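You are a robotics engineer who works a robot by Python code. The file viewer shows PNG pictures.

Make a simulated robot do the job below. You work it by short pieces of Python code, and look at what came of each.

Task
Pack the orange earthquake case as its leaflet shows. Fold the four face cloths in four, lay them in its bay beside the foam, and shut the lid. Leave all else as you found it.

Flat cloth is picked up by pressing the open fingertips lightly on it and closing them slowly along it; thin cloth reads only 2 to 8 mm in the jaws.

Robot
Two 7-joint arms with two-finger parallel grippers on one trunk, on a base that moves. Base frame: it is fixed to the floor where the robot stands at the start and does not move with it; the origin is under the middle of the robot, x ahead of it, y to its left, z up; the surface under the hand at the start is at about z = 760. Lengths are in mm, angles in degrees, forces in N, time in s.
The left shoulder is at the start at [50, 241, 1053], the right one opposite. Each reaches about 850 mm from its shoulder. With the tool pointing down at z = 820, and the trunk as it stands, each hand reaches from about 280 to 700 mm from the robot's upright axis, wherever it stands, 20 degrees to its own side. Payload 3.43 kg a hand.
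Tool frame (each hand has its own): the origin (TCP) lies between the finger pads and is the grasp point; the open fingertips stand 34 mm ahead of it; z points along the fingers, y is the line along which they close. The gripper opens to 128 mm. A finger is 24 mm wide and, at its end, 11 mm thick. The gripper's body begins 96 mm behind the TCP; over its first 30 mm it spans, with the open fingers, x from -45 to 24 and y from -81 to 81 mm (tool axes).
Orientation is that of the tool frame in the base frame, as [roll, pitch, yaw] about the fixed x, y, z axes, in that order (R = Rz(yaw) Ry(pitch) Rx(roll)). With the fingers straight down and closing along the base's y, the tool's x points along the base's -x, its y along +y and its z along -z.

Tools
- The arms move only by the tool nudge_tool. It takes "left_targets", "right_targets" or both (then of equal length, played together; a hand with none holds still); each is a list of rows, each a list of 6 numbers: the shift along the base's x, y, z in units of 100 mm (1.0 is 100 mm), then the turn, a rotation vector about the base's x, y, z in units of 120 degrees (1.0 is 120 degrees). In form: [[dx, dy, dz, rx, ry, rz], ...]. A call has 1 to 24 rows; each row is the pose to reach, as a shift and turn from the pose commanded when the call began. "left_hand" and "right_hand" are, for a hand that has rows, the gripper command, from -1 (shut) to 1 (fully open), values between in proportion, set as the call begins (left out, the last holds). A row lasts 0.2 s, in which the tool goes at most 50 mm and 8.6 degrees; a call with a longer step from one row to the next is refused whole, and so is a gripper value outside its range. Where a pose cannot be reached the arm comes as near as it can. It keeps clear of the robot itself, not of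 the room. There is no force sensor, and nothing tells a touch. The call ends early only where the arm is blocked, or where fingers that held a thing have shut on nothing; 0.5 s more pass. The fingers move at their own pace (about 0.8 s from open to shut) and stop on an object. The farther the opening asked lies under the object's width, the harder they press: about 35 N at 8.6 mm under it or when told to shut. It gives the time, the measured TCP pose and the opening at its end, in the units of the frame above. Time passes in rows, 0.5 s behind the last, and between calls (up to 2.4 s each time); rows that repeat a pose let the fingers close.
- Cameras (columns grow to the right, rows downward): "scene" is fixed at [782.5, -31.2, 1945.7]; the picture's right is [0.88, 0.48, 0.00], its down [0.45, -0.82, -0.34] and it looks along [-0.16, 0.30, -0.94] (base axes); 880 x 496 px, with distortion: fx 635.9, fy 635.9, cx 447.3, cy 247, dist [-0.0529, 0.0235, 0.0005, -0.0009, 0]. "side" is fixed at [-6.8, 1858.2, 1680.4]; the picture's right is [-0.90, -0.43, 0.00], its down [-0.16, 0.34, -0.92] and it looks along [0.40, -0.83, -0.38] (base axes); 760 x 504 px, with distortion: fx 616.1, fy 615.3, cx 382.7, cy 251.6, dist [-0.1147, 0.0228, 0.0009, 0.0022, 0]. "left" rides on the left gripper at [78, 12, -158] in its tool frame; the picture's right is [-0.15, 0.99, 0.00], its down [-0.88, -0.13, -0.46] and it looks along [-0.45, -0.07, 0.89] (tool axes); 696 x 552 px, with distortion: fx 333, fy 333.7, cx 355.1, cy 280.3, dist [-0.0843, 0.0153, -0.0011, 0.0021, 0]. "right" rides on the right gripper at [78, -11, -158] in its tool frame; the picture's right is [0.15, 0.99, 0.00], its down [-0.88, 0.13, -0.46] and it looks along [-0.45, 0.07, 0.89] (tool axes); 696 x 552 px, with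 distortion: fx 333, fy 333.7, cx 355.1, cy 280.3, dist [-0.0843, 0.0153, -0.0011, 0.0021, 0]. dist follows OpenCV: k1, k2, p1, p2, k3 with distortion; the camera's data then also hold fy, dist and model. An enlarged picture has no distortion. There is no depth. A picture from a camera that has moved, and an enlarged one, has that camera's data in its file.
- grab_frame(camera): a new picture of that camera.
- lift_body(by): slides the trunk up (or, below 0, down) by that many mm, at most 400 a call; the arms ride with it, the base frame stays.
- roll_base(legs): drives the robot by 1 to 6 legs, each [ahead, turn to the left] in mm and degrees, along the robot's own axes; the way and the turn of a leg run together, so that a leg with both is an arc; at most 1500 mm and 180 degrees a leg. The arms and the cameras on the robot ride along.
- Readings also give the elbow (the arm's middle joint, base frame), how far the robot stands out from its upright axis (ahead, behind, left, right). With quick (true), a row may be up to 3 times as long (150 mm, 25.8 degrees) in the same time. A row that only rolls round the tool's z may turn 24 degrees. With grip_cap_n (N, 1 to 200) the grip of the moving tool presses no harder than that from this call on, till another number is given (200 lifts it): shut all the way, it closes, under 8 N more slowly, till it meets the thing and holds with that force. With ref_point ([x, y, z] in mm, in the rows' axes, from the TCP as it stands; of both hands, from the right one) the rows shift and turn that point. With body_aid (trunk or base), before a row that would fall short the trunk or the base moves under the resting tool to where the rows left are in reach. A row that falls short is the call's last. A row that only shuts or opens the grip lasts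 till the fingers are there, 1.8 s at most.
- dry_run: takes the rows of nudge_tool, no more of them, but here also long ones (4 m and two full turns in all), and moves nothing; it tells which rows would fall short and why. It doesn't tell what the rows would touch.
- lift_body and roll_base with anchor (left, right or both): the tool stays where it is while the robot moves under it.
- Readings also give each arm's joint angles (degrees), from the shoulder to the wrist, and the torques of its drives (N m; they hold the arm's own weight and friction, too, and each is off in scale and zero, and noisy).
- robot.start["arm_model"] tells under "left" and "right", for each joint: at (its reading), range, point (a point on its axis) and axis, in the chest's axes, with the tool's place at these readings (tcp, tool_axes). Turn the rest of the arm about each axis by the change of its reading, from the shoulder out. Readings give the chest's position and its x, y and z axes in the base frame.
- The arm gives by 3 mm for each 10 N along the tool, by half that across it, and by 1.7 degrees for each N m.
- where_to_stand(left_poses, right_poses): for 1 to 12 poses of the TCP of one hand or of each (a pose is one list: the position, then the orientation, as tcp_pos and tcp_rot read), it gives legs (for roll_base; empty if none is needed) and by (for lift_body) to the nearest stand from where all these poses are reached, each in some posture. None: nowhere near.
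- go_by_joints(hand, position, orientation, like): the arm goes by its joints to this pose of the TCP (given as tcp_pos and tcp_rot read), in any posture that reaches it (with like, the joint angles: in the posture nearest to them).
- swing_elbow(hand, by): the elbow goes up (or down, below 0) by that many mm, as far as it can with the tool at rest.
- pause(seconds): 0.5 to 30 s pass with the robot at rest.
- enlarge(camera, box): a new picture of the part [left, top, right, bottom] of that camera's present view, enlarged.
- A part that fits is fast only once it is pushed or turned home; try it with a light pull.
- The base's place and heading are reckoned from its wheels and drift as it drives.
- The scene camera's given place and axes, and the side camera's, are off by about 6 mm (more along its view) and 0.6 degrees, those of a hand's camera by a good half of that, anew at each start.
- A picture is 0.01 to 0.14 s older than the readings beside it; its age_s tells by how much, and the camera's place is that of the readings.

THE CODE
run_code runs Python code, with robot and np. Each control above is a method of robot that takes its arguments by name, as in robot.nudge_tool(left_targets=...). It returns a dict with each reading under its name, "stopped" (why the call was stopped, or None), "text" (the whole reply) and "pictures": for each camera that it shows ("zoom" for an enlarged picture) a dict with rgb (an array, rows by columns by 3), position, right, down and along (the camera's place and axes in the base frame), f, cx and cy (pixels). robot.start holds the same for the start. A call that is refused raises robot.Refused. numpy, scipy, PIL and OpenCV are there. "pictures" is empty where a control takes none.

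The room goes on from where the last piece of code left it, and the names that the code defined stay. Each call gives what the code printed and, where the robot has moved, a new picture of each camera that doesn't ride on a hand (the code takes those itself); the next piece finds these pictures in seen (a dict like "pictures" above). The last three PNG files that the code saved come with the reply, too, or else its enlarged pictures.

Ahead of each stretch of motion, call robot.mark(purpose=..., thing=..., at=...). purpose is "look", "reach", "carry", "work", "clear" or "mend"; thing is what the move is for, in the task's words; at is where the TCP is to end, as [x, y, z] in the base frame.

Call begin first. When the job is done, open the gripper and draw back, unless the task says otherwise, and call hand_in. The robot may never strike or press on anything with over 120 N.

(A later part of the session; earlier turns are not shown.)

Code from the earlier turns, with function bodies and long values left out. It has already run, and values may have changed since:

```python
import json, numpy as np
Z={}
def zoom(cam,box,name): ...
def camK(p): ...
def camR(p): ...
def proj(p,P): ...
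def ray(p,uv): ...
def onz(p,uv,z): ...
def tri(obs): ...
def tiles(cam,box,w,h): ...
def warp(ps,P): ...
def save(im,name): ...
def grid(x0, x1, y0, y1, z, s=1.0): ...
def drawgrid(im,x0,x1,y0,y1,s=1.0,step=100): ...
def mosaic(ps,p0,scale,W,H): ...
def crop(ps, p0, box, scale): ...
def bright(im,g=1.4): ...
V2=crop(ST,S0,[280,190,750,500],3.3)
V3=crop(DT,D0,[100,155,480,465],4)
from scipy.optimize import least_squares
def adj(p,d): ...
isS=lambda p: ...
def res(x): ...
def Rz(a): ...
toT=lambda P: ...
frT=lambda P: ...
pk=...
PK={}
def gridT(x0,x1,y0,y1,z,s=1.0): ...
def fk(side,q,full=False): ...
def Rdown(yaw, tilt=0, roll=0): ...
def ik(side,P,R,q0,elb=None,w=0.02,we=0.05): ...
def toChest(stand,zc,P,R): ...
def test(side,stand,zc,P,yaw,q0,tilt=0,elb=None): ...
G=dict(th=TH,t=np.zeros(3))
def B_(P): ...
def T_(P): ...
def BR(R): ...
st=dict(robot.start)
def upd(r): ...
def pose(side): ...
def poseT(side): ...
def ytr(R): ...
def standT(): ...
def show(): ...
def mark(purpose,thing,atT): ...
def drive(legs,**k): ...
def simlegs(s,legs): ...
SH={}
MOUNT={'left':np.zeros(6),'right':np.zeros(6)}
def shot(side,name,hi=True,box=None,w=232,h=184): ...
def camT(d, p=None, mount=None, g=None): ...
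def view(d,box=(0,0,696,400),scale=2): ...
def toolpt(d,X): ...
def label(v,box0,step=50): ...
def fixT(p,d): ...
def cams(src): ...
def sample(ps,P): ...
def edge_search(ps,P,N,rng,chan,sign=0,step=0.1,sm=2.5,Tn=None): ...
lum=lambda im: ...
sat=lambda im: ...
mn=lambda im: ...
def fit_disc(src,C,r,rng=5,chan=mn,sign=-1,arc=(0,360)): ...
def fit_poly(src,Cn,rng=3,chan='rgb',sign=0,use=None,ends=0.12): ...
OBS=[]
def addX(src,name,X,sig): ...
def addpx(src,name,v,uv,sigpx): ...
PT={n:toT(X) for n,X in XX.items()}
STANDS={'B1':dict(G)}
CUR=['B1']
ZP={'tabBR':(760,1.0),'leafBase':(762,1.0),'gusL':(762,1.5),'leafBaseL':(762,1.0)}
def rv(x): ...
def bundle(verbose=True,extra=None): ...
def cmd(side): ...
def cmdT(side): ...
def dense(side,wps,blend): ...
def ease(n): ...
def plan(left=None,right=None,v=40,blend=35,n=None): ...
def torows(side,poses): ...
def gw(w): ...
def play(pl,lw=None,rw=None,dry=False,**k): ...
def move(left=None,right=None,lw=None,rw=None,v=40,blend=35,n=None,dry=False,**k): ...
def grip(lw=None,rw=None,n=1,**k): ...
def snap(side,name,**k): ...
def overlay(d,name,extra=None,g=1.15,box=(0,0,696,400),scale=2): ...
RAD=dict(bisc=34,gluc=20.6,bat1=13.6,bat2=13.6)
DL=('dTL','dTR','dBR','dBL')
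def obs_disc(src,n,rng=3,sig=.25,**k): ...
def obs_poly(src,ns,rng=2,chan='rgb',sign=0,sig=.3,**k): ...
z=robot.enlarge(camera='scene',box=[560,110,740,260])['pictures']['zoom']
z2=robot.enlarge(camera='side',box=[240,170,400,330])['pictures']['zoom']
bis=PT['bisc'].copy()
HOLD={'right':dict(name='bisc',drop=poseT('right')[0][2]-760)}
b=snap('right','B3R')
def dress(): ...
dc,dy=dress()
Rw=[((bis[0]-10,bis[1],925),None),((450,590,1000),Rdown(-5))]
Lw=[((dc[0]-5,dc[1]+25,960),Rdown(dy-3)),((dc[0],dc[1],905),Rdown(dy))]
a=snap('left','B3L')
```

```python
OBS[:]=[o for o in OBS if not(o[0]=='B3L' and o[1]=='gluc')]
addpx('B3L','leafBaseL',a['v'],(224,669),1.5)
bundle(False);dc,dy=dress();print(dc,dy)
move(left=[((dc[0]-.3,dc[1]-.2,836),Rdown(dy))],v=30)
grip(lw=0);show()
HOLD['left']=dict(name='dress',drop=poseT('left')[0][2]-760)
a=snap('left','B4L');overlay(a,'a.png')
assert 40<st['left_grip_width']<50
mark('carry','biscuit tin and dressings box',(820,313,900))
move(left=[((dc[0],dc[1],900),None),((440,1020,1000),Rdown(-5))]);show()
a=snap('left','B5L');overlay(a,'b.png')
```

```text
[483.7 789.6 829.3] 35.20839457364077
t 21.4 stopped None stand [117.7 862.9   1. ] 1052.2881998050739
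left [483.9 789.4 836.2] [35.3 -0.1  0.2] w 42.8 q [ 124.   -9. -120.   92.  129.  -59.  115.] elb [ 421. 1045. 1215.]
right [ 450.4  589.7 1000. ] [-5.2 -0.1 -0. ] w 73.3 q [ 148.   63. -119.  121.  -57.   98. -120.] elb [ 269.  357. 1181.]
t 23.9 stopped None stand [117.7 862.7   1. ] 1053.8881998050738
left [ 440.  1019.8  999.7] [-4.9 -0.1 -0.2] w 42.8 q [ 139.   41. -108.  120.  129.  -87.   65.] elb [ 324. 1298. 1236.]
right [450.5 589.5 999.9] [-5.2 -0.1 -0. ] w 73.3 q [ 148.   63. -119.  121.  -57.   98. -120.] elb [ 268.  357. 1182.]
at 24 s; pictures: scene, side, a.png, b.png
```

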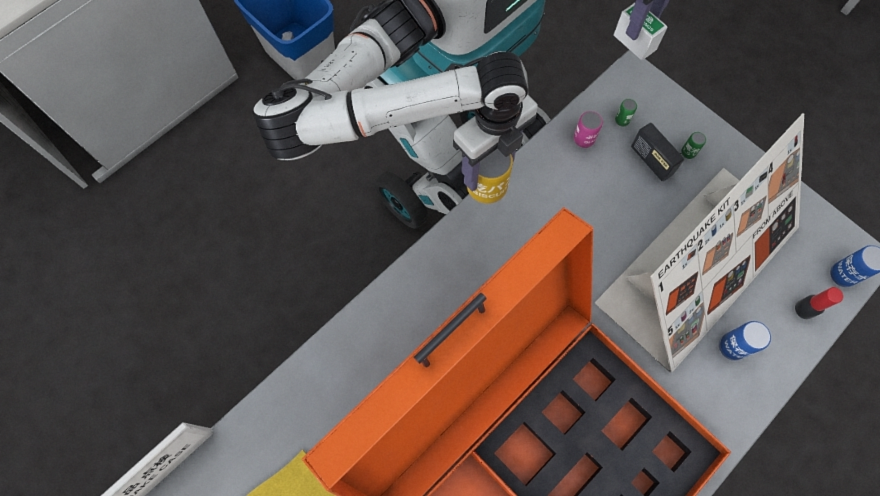

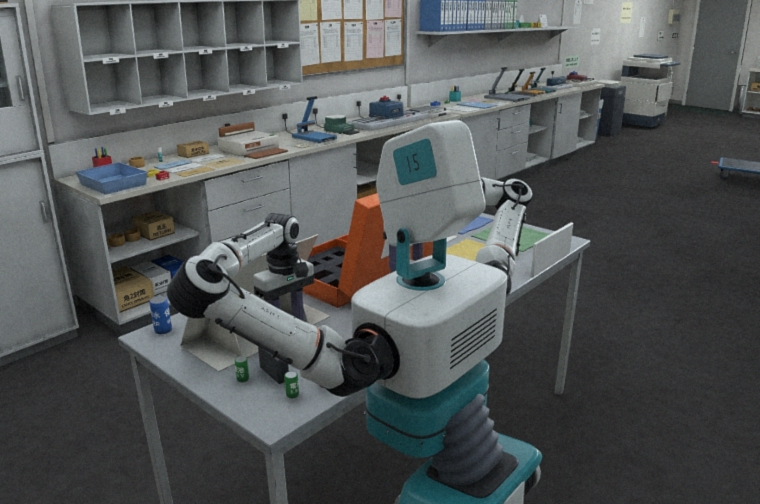

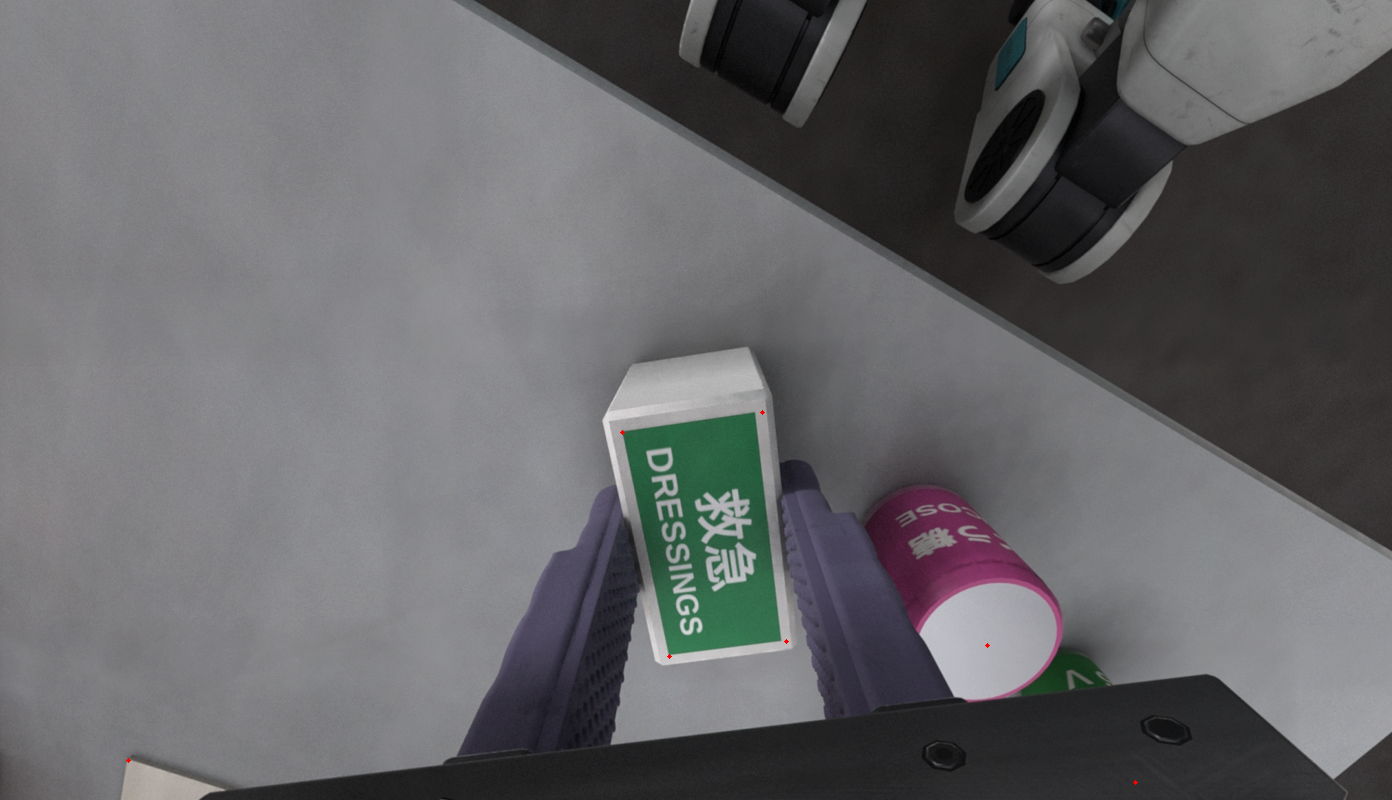

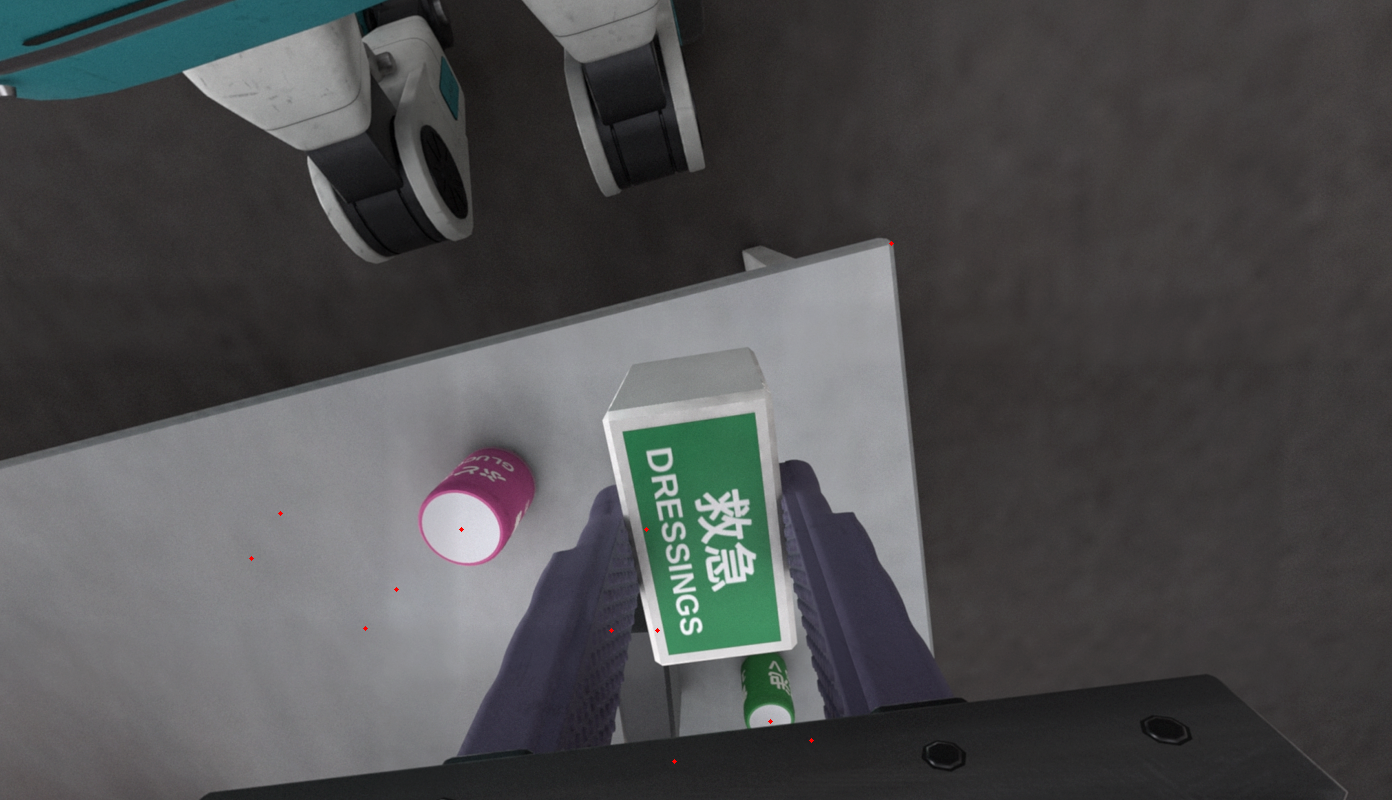

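```python
print('cabinet corner',onz(cams('scene')[1],(237,78),0),'bin',onz(cams('scene')[1],(306,84),0),'leg',onz(cams('scene')[1],(846,13),0), st['stands out'])
s0=standT()[0];legs=[[-175,90-s0[2]],[385,0],[628,-90],[400,0]]
print(simlegs(s0,legs))
r=drive(legs);show()
ims=[]
for c in('left','right'): ims.append(bright(robot.grab_frame(camera=c)['pictures'][c]['rgb'],1.4))
save(np.hstack(ims),'a.png')
```

```text
cabinet corner [-761.4  598.8    0. ] bin [-562.  762.    0.] leg [ 643.  2473.6   -0. ] [380.0, 280.0, 500.0, 580.0]
[(7, 750, np.float64(90.0)), (7, 1135, np.float64(90.0)), (407, 1535, np.float64(0.0)), (807, 1535, np.float64(0.0))]
t 35.8 stopped None stand [ 822.5 1522.    -0.8] 1053.8881998050738
left [1149.6 1668.9  999.1] [-6.6 -0.3 -0.2] w 42.8 q [ 139.   41. -108.  120.  129.  -88.   66.] elb [1042. 1951. 1236.]
right [1146.6 1238.6  999.2] [-7.  -0.4  0.1] w 73.3 q [ 148.   63. -119.  121.  -57.   98. -120.] elb [ 957. 1011. 1181.]
at 36 s; pictures: scene, side, a.png
```

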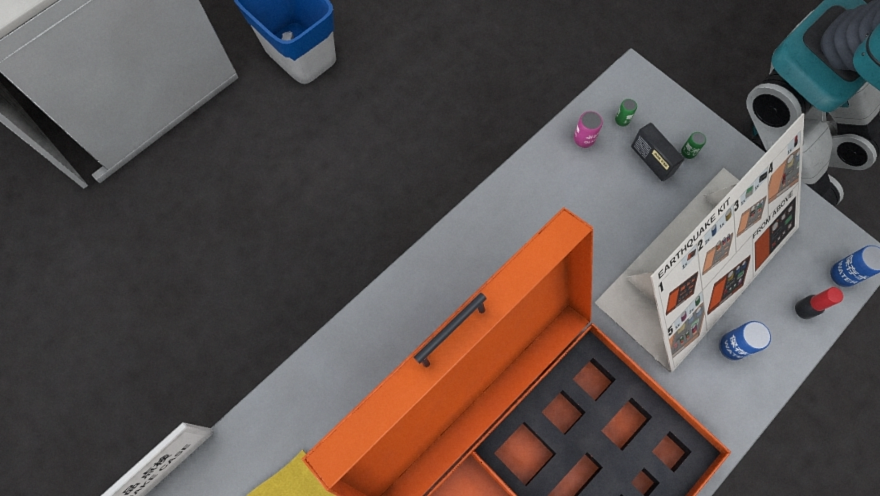

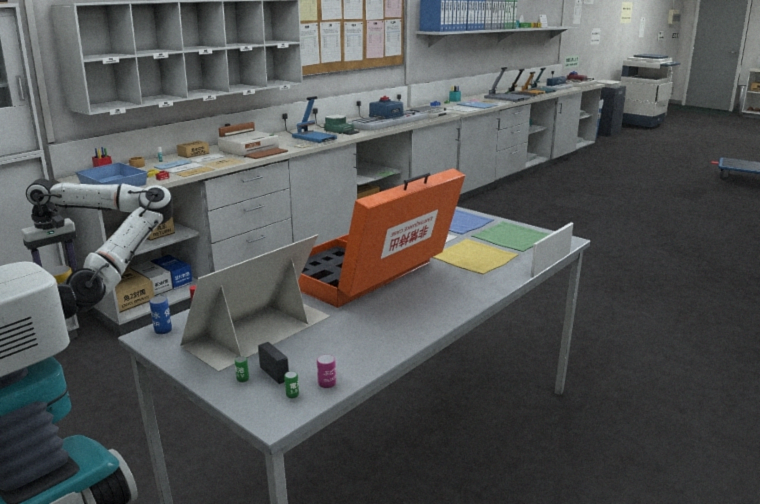

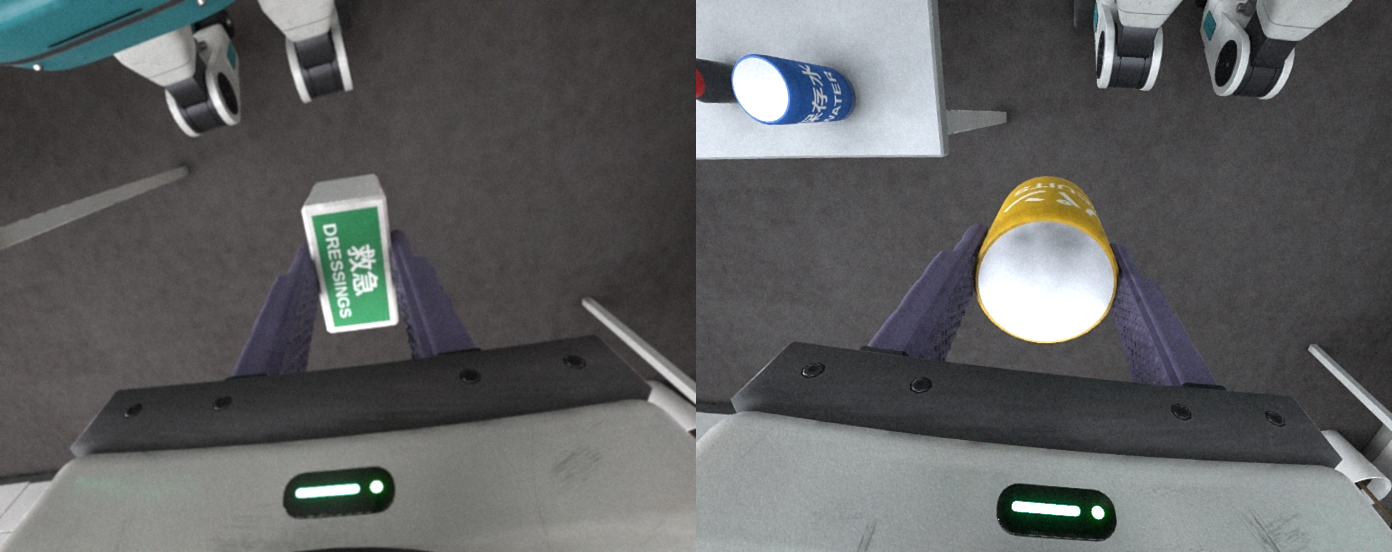

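```python
STANDS['M1']=dict(G);CUR[0]='M1'
b=snap('right','M1R',hi=False);a=snap('left','M1L',hi=False)
c=camT(b)
print('corner',onz(c,(246,156),760),'edge',onz(c,(1,157),760),onz(c,(236,2),760),'watB',onz(c,(64,89),863),PT['watB'],'leg',onz(camT(a),(585,302),0),'counter',onz(camT(a),(30,478),0))
sc=cams('scene')[1];print(onz(cams('side')[1],(118,339),760),PT['tabBR'])
```

```text
corner [1113.  1116.2  760. ] edge [1109.4  806.8  760. ] [ 966.3 1120.4  760. ] watB [1046.8 1000.6  863. ] [1043.1 1016.5  863.2] leg [1985.5 2450.5    0. ] counter [2473.8 -853.     0. ]
[1097.8 1140.2  760. ] [ 394.5 1133.2  759.7]
at 36 s; pictures: none, as the robot has not moved
```

```python
s0=np.array([816,1539,-1.4]);legs=[[290,0],[400*np.radians(88.6),-88.6],[560,0],[180*np.pi/2,-90]]
print(simlegs(s0,legs))
r=drive(legs);show()
STANDS['F1']=dict(G);CUR[0]='F1'
a=snap('left','F1L');b=snap('right','F1R')
overlay(a,'a.png');overlay(b,'b.png')
```

```text
[(1106, 1532, np.float64(-1.4)), (1496, 1132, np.float64(-90.0)), (1496, 572, np.float64(-90.0)), (1316, 392, np.float64(-180.0))]
t 48.3 stopped None stand [1315.3  389.4  179.4] 1053.8881998050738
left [ 988.9  241.5 1000. ] [173.6  -0.1  -0.2] w 42.8 q [ 139.   41. -108.  120.  129.  -88.   66.] elb [1096.  -40. 1236.]
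right [ 990.8  672.  1000.2] [173.2  -0.2   0.1] w 73.3 q [ 147.   63. -118.  121.  -57.   99. -120.] elb [1179.  900. 1181.]
at 48 s; pictures: scene, side, a.png, b.png
```

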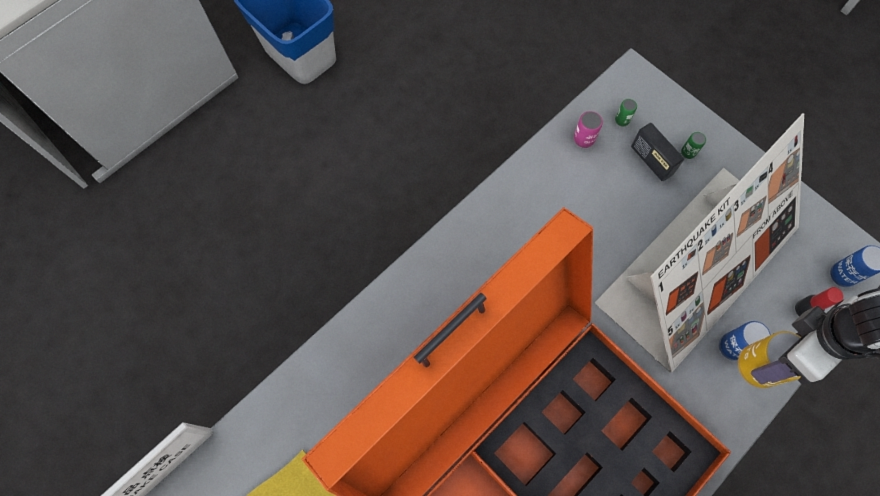

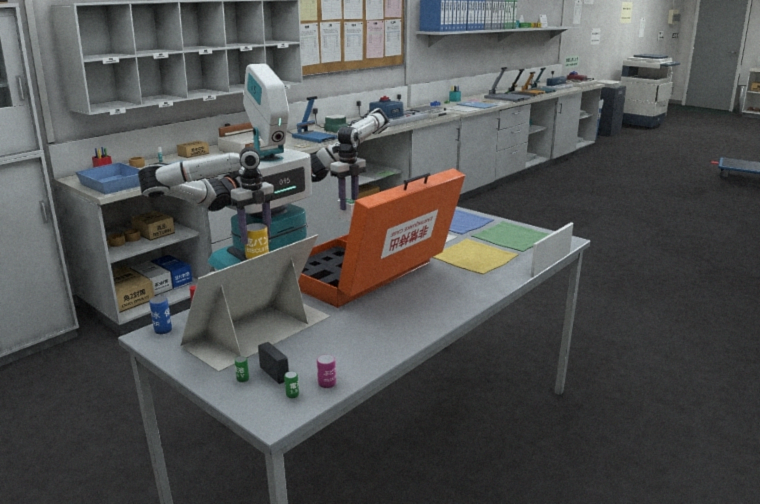

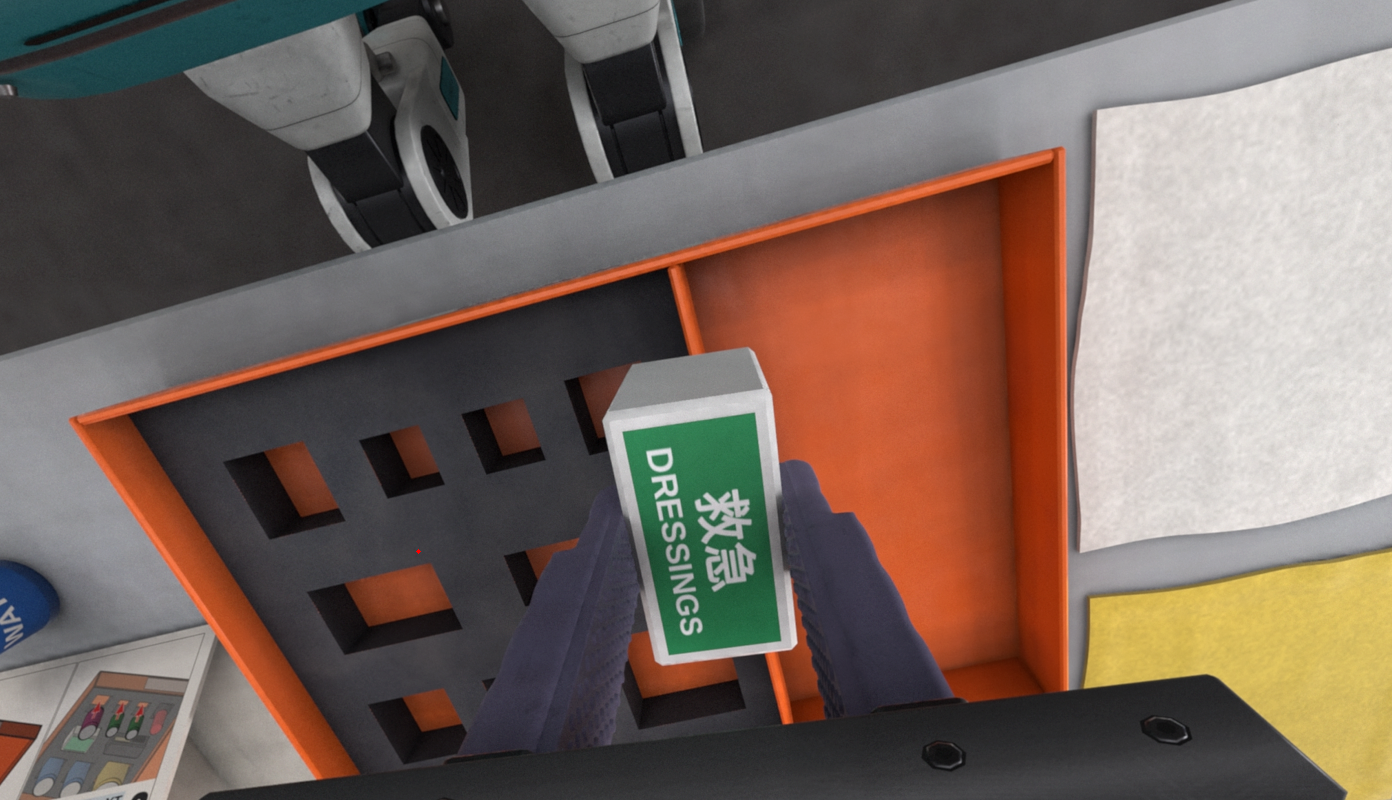

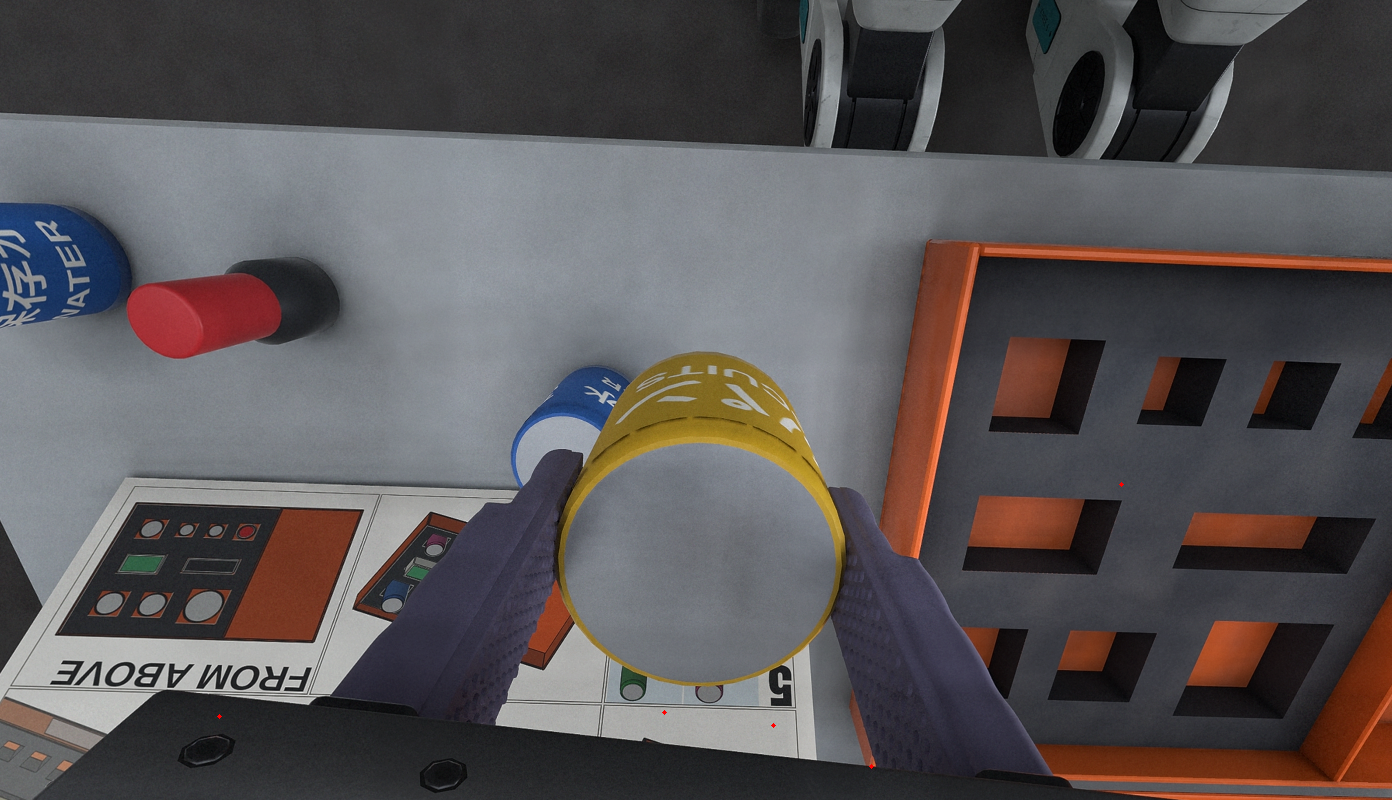

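```python
PN=lambda k:[k+str(i) for i in range(4)]   # BR, FR, FL, BL
for k,v in pk.items():
    for i,uv in enumerate(v): addpx('scene','p'+k+str(i),V2,uv,2.0)
mR=dict(gluc=[(988,431),(1010,338),(1106,341),(1079,434)],batR=[(1137,425),(1159,357),(1226,359),(1202,426)],batL=[(1246,428),(1274,361),(1341,364),(1311,430)],
dress=[(962,570),(979,496),(1121,500),(1097,574)],radio=[(1172,568),(1193,513),(1376,518),(1345,573)],watM=[(1048,699),(1069,630),(1157,633),(1132,702)],bisc=[(1173,715),(1214,621),(1333,624),(1283,718)])
mL=dict(gluc=[(268,539),(222,462),(303,441),(345,521)],batR=[(387,498),(359,440),(420,425),(444,485)],batL=[(487,474),(461,413),(522,398),(545,460)],dress=[(343,655),(307,592),(431,562),(461,629)],torch=[(586,456),(564,380)])
sc=cams('scene')[1]
for src,m in(('F1R',mR),('F1L',mL)):
    for k,v in m.items():
        for i,uv in enumerate(v):
            n='p'+k+str(i);addpx(src,n,SH[src]['v'],uv,1.5);PT.setdefault(n,onz(camT(SH[src],SH[src]['v']),uv,797.4))
for k,v in PK.items():
    for i,X in enumerate(v): PT['p'+k+str(i)]=X+[3,0,0]
OBS[:]=[o for o in OBS if o[1] not in('pkD_FL','watB')];addpx('side','pdress2',V3,(900,457),3)
def flat(X):
    z=np.array([v[2] for n,v in X.items() if n[0]=='p' and n[-1] in '0123']);return (z-z.mean())/0.1
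bundle(False,flat)
for src,ks in(('scene',['bisc','watM','watR','dress','gluc','batR']),('F1R',list(mR)),('F1L',['gluc','batR','batL','dress'])):
    for k in ks: obs_poly(src,PN('p'+k),1.5,sig=.25)
bundle(True,flat)
def pocket(k):
    C=np.array([PT[n] for n in PN('p'+k)]);e=(C[0]-C[3])+(C[1]-C[2]);f=(C[1]-C[0])+(C[2]-C[3])
    return C.mean(0),np.linalg.norm(f)/2,np.linalg.norm(e)/2,np.degrees(np.arctan2(e[1],e[0]))-90,np.degrees(np.arctan2(f[1],f[0]))
for k in['bisc','watM','watR','radio','dress','batL','batR','gluc']: print(k,*np.round(pocket(k)[0],1),np.round(pocket(k)[1:],1))
print(PT['ptorch0'],PT['ptorch1']);show()
```

```text
scene pbisc0 [[-0.5, 0.4], [0.1, -0.2], [0.2, -0.6], [-0.6, -0.3]] [0.03, 0.03, 0.02, 0.02]
scene pwatM0 [[-0.7, 0.3], [0.0, -0.5], [-0.2, -0.6], [-1.1, 0.4]] [0.03, 0.01, 0.02, 0.01]
scene pwatR0 [[-0.3, -0.0], [0.2, 0.5], [-0.1, -0.8], [-0.6, -0.1]] [0.06, 0.02, 0.01, 0.01]
scene pdress0 [[-0.4, -0.2], [0.3, -0.1], [-0.0, -0.2], [-0.4, -0.6]] [0.03, 0.01, 0.03, 0.01]
scene pgluc0 [[-0.4, -0.2], [0.3, 0.1], [0.3, -0.1], [-0.3, -0.2]] [0.03, 0.02, 0.02, 0.02]
scene pbatR0 [[-0.1, 0.1], [0.4, 0.2], [0.6, -0.1], [-0.1, -0.4]] [0.04, 0.01, 0.03, 0.03]
F1R pgluc0 [[-0.5, 0.2], [0.1, 0.4], [0.1, 0.2], [-0.4, 0.2]] [0.02, 0.02, 0.01, 0.03]
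F1R pbatR0 [[-0.3, 0.5], [0.3, 0.5], [0.4, 0.1], [-0.2, 0.0]] [0.03, 0.01, 0.01, 0.01]
F1R pbatL0 [[-0.1, 0.8], [-0.3, 0.6], [-0.1, 0.2], [-0.1, 0.3]] [0.02, 0.01, 0.01, 0.01]
F1R pdress0 [[-0.4, 0.3], [0.4, 0.5], [-0.1, 0.3], [-0.3, 0.0]] [0.02, 0.03, 0.02, 0.05]
F1R pradio0 [[-0.5, 0.5], [0.2, 0.1], [-0.4, 0.2], [-0.6, -0.8]] [0.03, 0.04, 0.01, 0.02]
F1R pwatM0 [[-0.3, 1.1], [0.4, 0.3], [0.0, 0.2], [-0.7, 1.3]] [0.02, 0.03, 0.02, 0.02]
F1R pbisc0 [[-0.0, 1.3], [0.4, 0.7], [0.4, 0.3], [-0.1, 0.8]] [0.03, 0.03, 0.02, 0.04]
F1L pgluc0 [[0.2, 0.2], [0.6, 0.3], [0.8, -0.1], [0.3, 0.2]] [0.05, 0.04, 0.06, 0.04]
F1L pbatR0 [[0.5, 0.1], [0.7, 0.0], [1.1, -0.2], [0.5, -0.1]] [0.07, 0.03, 0.06, 0.02]
F1L pbatL0 [[0.6, 0.5], [0.2, 0.2], [0.7, -0.3], [0.5, 0.1]] [0.04, 0.04, 0.04, 0.02]
F1L pdress0 [[0.1, 0.4], [0.6, 0.1], [0.7, -0.2], [0.1, -0.1]] [0.06, 0.05, 0.06, 0.04]
cost 19.8 n 611 FP [11.68 33.86  0.21]
scene [-2.06 -0.05  8.6   0.38  0.21  0.68]
side [ 2.07  0.05 -1.    0.04 -0.03 -0.16]
left [ 2.04 -1.12 -0.92 -0.52  0.19 -0.19] +- [0.54 0.4  1.   0.09 0.11 0.07]
right [ 1.01  2.49  3.01  0.03 -0.17  0.28] +- [0.52 0.35 0.96 0.08 0.09 0.08]
B1 [-16.04   4.4  -12.07  -0.1   -0.     0.  ]
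F1 [-16.84  -8.49   1.02  -0.     0.01  -0.  ]
fingers [0.36 0.21 0.07 0.23 0.23 0.16 0.09 0.1 ]
scene med 0.08 {'tabBR': 1.9}
side med 0.44 {'tabBR': 1.5, 'leafBase': 1.5, 'leafTL': 1.2, 'lidRF': 1.4, 'lidLF': 1.9, 'hdlL': 1.7, 'rad3': 1.3}
B1L med 0.10 {'tabBR': 1.7}
B1R med 0.07 {'tabBR': 1.1}
B2L med 0.08 {}
B2R med 0.11 {}
B3L med 0.07 {}
F1L med 0.11 {}
F1R med 0.06 {}
bisc 822.7 312.6 798.0 [76.7 76.8 -0.   0. ]
watM 822.7 412.4 798.0 [55.8 55.8 -0.   0. ]
watR 822.7 495.3 798.0 [55.8 55.8  0.  -0. ]
radio 915.5 337.4 798.0 [ 36.8 107.9   0.    0.1]
dress 915.5 477.3 798.0 [48.7 82.8  0.  -0.1]
batL 1002.3 363.3 798.0 [35.8 35.8  0.1 -0.3]
batR 1002.3 424.3 798.0 [35.8 35.8  0.1 -0.1]
gluc 1002.3 497.3 798.0 [49.7 49.9  0.  -0. ]
[980.8 322.5 798. ] [1023.8  320.4  798. ]
t 48.3 stopped None stand [1323.9  398.9  180.1] 1053.8010283725948
left [999.3 247.  999.9] [174.3  -0.1  -0.2] w 42.8 q [ 139.   41. -108.  120.  129.  -88.   66.] elb [1110.  -33. 1236.]
right [ 996.   677.6 1000.1] [173.9  -0.2   0.1] w 73.3 q [ 147.   63. -118.  121.  -57.   99. -120.] elb [1181.  908. 1181.]
at 48 s; pictures: none, as the robot has not moved
```

```python
pc=pocket('bisc')[0];dr=HOLD['right']['drop'];print(dr)
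Rw=[((880,430,985),Rdown(178)),((pc[0],pc[1],945),Rdown(180)),((pc[0],pc[1],798+dr+10),Rdown(180))];Lw=[((1025,130,990),Rdown(150))]
move(Lw,Rw,dry=True)
mark('carry','biscuit tin',(pc[0],pc[1],765+dr))
move(Lw,Rw,blend=25);show()
b=snap('right','F2R')
def pocketlines(ks=None): return [np.array([PT[n] for n in PN('p'+k)+['p'+k+'0']]) for k in ks or ['bisc','watM','watR','radio','dress','batL','batR','gluc']]
overlay(b,'b.png',pocketlines(),1.5)
```

```text
89.73809526526043
dry 13 every row is in reach
t 51.4 stopped None stand [1323.8  399.   180.1] 1053.1010283725948
left [1025.2  129.9  990.1] [149.9   0.1  -0.2] w 42.8 q [ 139.   67. -106.  128.  123. -101.   32.] elb [1179. -120. 1155.]
right [823.  312.7 898. ] [-180.     0.1    0.1] w 73.3 q [ 113.  -12. -114.   54.  -54.   82. -122.] elb [ 995.  558. 1163.]
at 51 s; pictures: scene, side, b.png
```

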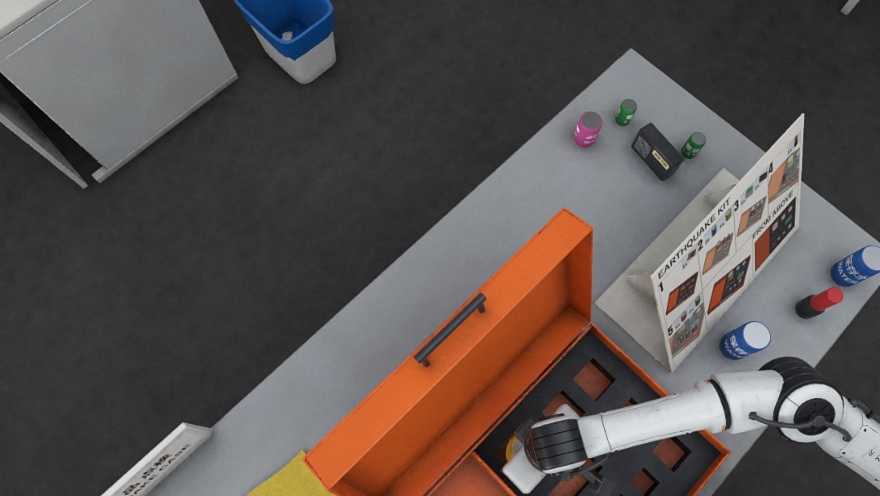

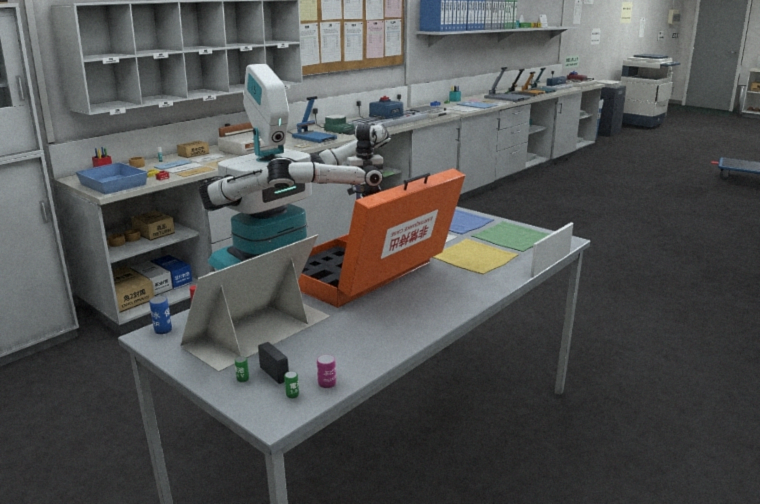

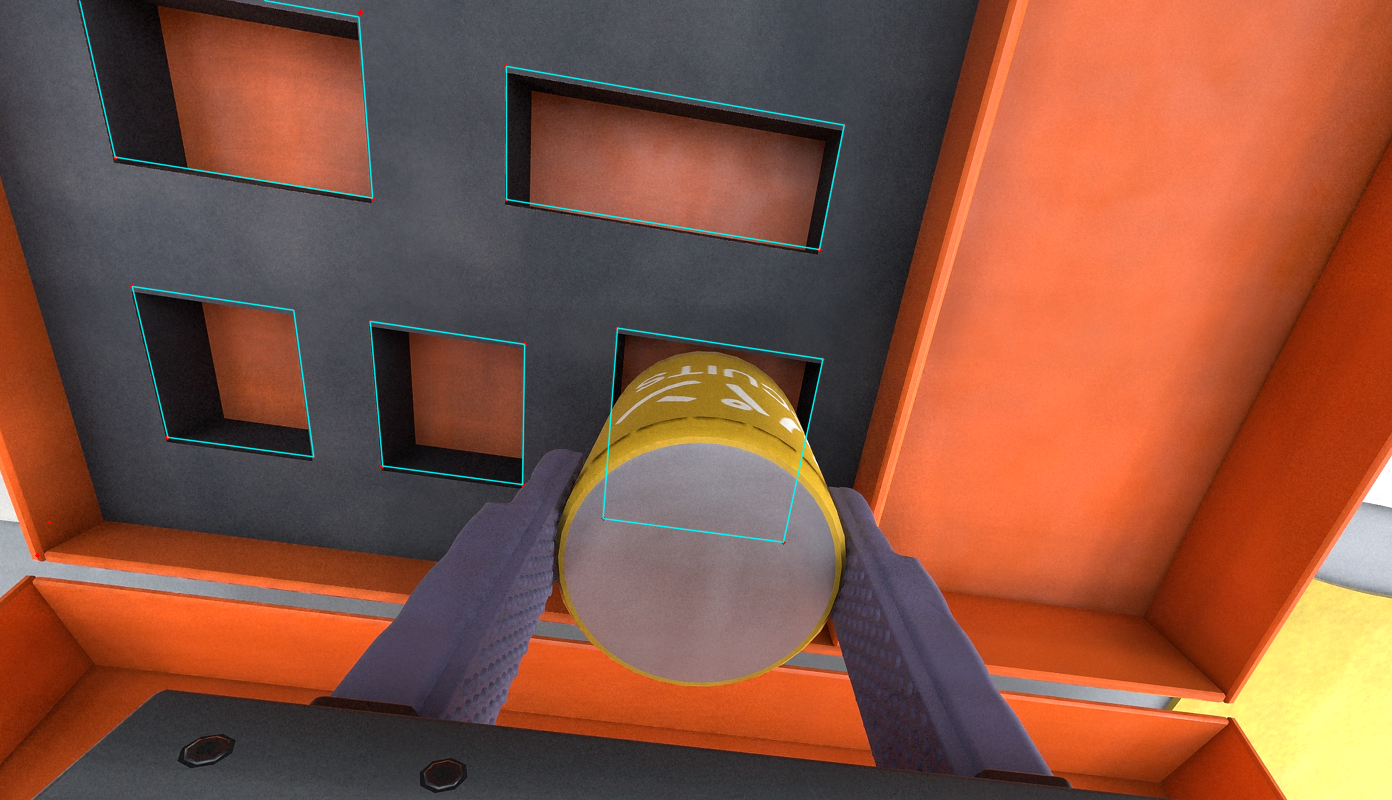

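```python
for k in['watM','watR','radio']: obs_poly('F2R',PN('p'+k),3,sig=.2)
bundle(True,flat)
def truepose(name):
    # tool pose in table axes as that picture shows it
    d=SH[name];c=camT(d,mount=MOUNT[d['side']]+d.get('e',0));c0=camT(d)
    g=d['G'];Rg=Rz(g['th'])@rv([*g.get('tilt',(0,0)),0]);P=(d['pose'][0]-g['t'])@Rg;R=Rg.T@d['pose'][1]
    dR=camR(c).T@camR(c0);return c['position']+dR@(P-c0['position']),dR@R,P
def cyl_in_hand(name,rtop,rad,top,bot,show_=None,arc=55,chan='rgb'):
    # centre of the top disc and of the bottom rim, tool axes
    d=SH[name];P,R=truepose(name)[2],Rz(d['G']['th']).T@d['pose'][1]
    C,r,e=fit_disc(name,P+R@[0,0,top],rtop,3,chan='rgb',sign=0) if rtop else (P,0,0)
    ps,c=cams(name);an=np.radians(np.linspace(-arc,arc,41));N=np.c_[np.cos(an),np.sin(an),0*an]@R.T
    Cb=P+R@[0,0,bot];o,g=edge_search(ps,Cb+N*rad,N,3.5,chan)
    s=least_squares(lambda x:x[0]*np.cos(an)+x[1]*np.sin(an)-o,[0,0],loss='cauchy',f_scale=.2)
    print('top',((C-P)@R).round(2),'r %.2f e %.2f'%(r,e),'bottom',s.x.round(2),'e %.2f'%np.median(abs(s.fun)))
    return (C-P)@R,s.x
np.set_printoptions(precision=2)
for nm in('B3R','F1R','F2R'): cyl_in_hand(nm,34,37,dr-99.1,dr-2,arc=45)
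p,R,P=truepose('F2R');print(p,ytr(R),P,pocket('bisc')[0],p+R@[0,0,dr])
```

```text
F2R pwatM0 [[-1.9, 0.5], [-1.8, 0.4], [-1.7, 0.3], [-2.0, 0.3]] [0.02, 0.01, 0.01, 0.01]
F2R pwatR0 [[-2.0, 0.8], [-1.8, 0.8], [-1.7, 0.5], [-2.0, 0.7]] [0.04, 0.01, 0.02, 0.01]
F2R pradio0 [[-0.9, 0.4], [-1.6, 0.3], [-1.6, 0.3], [-0.9, 0.4]] [0.09, 0.02, 0.02, 0.01]
cost 25.9 n 653 FP [11.68 33.86  0.2 ]
scene [-2.17  0.15  9.9   0.32  0.18  0.68]
side [ 2.16 -0.14 -1.11  0.04 -0.05 -0.16]
left [ 2.21 -1.1  -0.82 -0.53  0.12 -0.16] +- [0.52 0.39 0.97 0.09 0.1  0.07]
right [ 1.07  2.5   3.06  0.01 -0.18  0.34] +- [0.49 0.29 0.93 0.06 0.08 0.07]
B1 [-16.08   3.37 -10.79  -0.14  -0.     0.  ]
F1 [-16.89 -10.17   2.96   0.04   0.     0.  ]
fingers [0.36 0.21 0.04 0.17 0.3  0.09 0.09 0.05]
scene med 0.09 {'tabBR': 2.1}
side med 0.45 {'tabBR': 1.4, 'leafBase': 1.5, 'leafTL': 1.2, 'lidRF': 1.5, 'lidLF': 1.7, 'hdlL': 1.6, 'rad3': 1.3}
B1L med 0.12 {'tabBR': 1.6}
B1R med 0.06 {'tabBR': 1.1}
B2L med 0.08 {}
B2R med 0.17 {}
B3L med 0.08 {}
F1L med 0.12 {}
F1R med 0.08 {}
F2R med 0.06 {}
top [-0.09 -0.21 -9.36] r 33.75 e 0.02 bottom [-0.35 -0.36] e 0.10
top [-0.89 -0.6  -9.37] r 34.37 e 0.23 bottom [-0.22 -0.92] e 0.06
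top [-0.71 -0.57 -9.36] r 34.43 e 0.21 bottom [ 0.02 -1.21] e 0.06
[825.39 312.01 897.68] [-179.94    0.03    0.13] [824.9  312.07 897.96] [823.67 311.87 798.17] [825.34 311.81 807.94]
at 51 s; pictures: none, as the robot has not moved
```

```python
c=camT(b,b['v'],mount=MOUNT['right']+b['e'])
def ony(c,uv,y):
    D=ray(c,uv)[0];return c['position']+D*(y-c['position'][1])/D[1]
fl=[ony(c,(413,390),PT['pwatM0'][1]),ony(c,(214,360),PT['pwatR0'][1]),ony(c,(172,90),PT['pdress0'][1])];print(fl)
ZF=float(np.mean([f[2] for f in fl]));print(ZF)
assert 762<ZF<770
def shift(side,d,R=None):
    p,R0_=cmdT(side);return (p+np.array(d,float),R0_ if R is None else R)
def tq(side): return np.array(st[side+'_joint torques'])
p0=cmdT('right')[0];print(tq('right'))
tgt=p0+[-1.4,-0.3,0]
move(right=[((tgt[0],tgt[1],p0[2]-2),None),((tgt[0],tgt[1],798+dr-8),None)],n=3,blend=0);print(poseT('right')[0],cmdT('right')[0],tq('right'))
if np.linalg.norm(poseT('right')[0]-cmdT('right')[0])<1.5:
    move(right=[((tgt[0],tgt[1],ZF+dr-1.5),None)],n=3);print(poseT('right')[0],cmdT('right')[0],tq('right'))
show();b=snap('right','F3R');overlay(b,'b.png',pocketlines(),1.5)
```

```text
[array([819.66, 439.71, 762.38]), array([820.58, 522.68, 762.44]), array([916.7 , 518.22, 763.68])]
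762.8341141570439
[21.51  1.22  6.06 -3.14 -0.09  0.04 -0.08]
[823.13 311.67 879.66] [823.24 311.58 879.74] [22.02  0.37  6.25 -3.1  -0.07 -0.01 -0.03]
off by right [-0.18  0.03  3.59]
[823.06 311.55 854.66] [823.24 311.58 851.07] [16.67  0.6   4.06 -1.79 -0.03 -0.05 -0.07]
t 53.3 stopped None stand [1326.13  398.74  180.13] 1053.2644499570652
left [1027.5   129.69  990.16] [149.99   0.1   -0.1 ] w 42.8 q [ 139.   67. -106.  128.  123. -101.   32.] elb [1181. -119. 1156.]
right [823.06 311.55 854.66] [179.99   0.1    0.1 ] w 73.3 q [ 109.  -12. -116.   55.  -57.   78. -121.] elb [ 989.  557. 1142.]
at 53 s; pictures: scene, side, b.png
```

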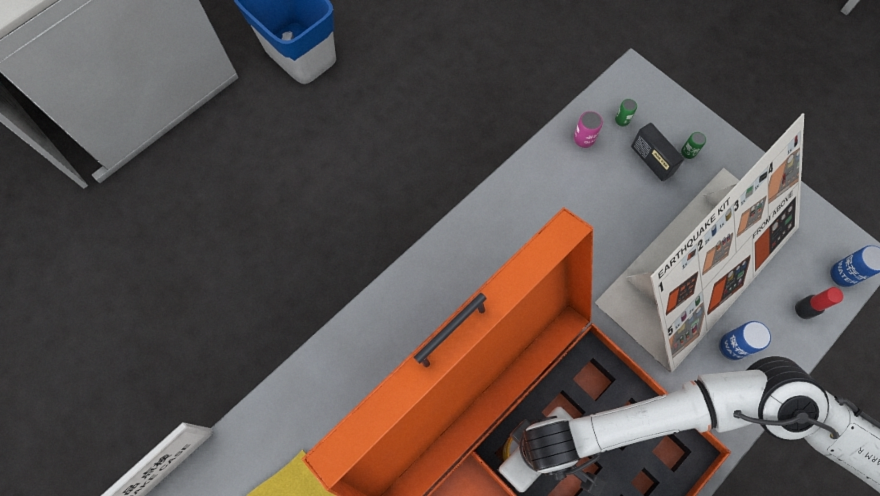

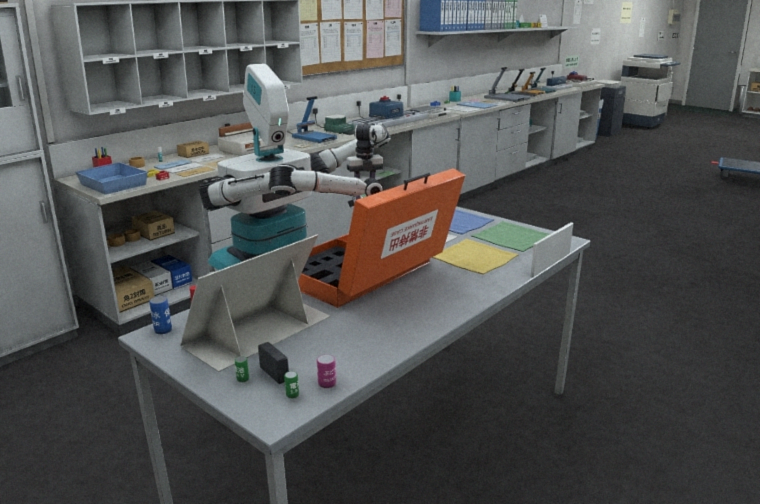

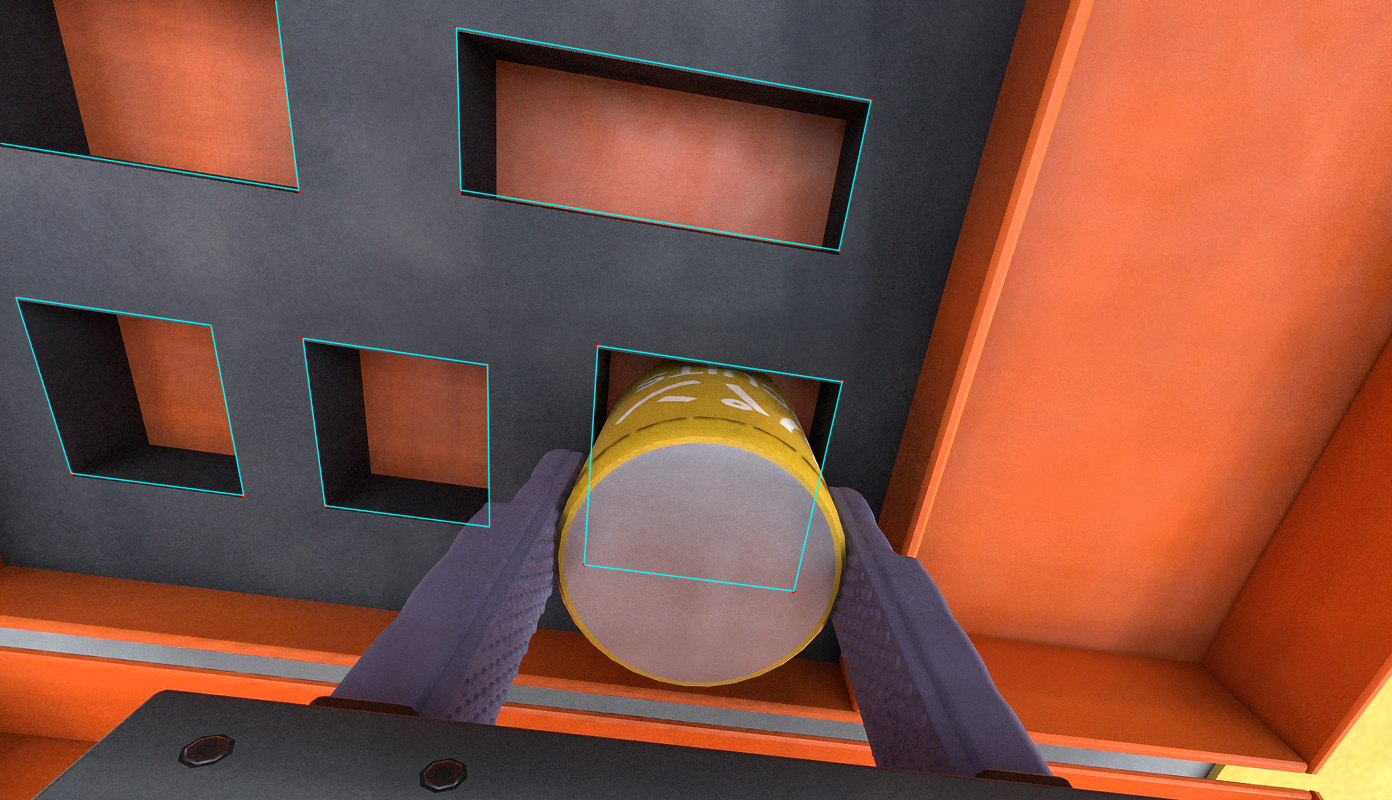

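```python
ZF=765.0
sc=cams('scene')[1]
RAD['watA']=RAD['watB']=23
PT['watA']=fit_disc('scene',(972.5,740,863),23,4)[0];print(fit_disc('scene',PT['watA'],23,2))
addX('scene','watA',PT['watA'],.25);ZP['watA']=(863,2.)
p=poseT('right')[0]
mark('clear','biscuit tin',(p[0],p[1],925))
play({'right':[(B_(p),cmd('right')[1])]*2},rw=84)
wa=PT['watA']
mark('reach','water can',(wa[0],wa[1],850))
move(right=[((p[0]+2,p[1],935),None),((900,480,960),None),((wa[0],wa[1],930),Rdown(178))],blend=25);show()
b=snap('right','F4R');overlay(b,'b.png',pocketlines(),1.3)
obs_disc('F4R','watA',4)
```

```text
(array([972.87, 740.22, 863.  ]), np.float64(23.503521537841692), 0.014180314762953117)
t 57.5 stopped None stand [1325.62  398.69  180.13] 1053.6644499570652
left [1027.12  129.58  989.86] [149.99  -0.    -0.1 ] w 42.8 q [ 139.   67. -106.  128.  123. -101.   32.] elb [1181. -120. 1156.]
right [973.1  740.63 929.56] [178.19   0.1    0.1 ] w 84.2 q [ 141.   74. -125.  121.  -71.   96. -134.] elb [1202.  932. 1126.]
F4R watA [-0.02  0.52  0.  ] r 23.38 e 0.02
at 58 s; pictures: scene, side, b.png
```

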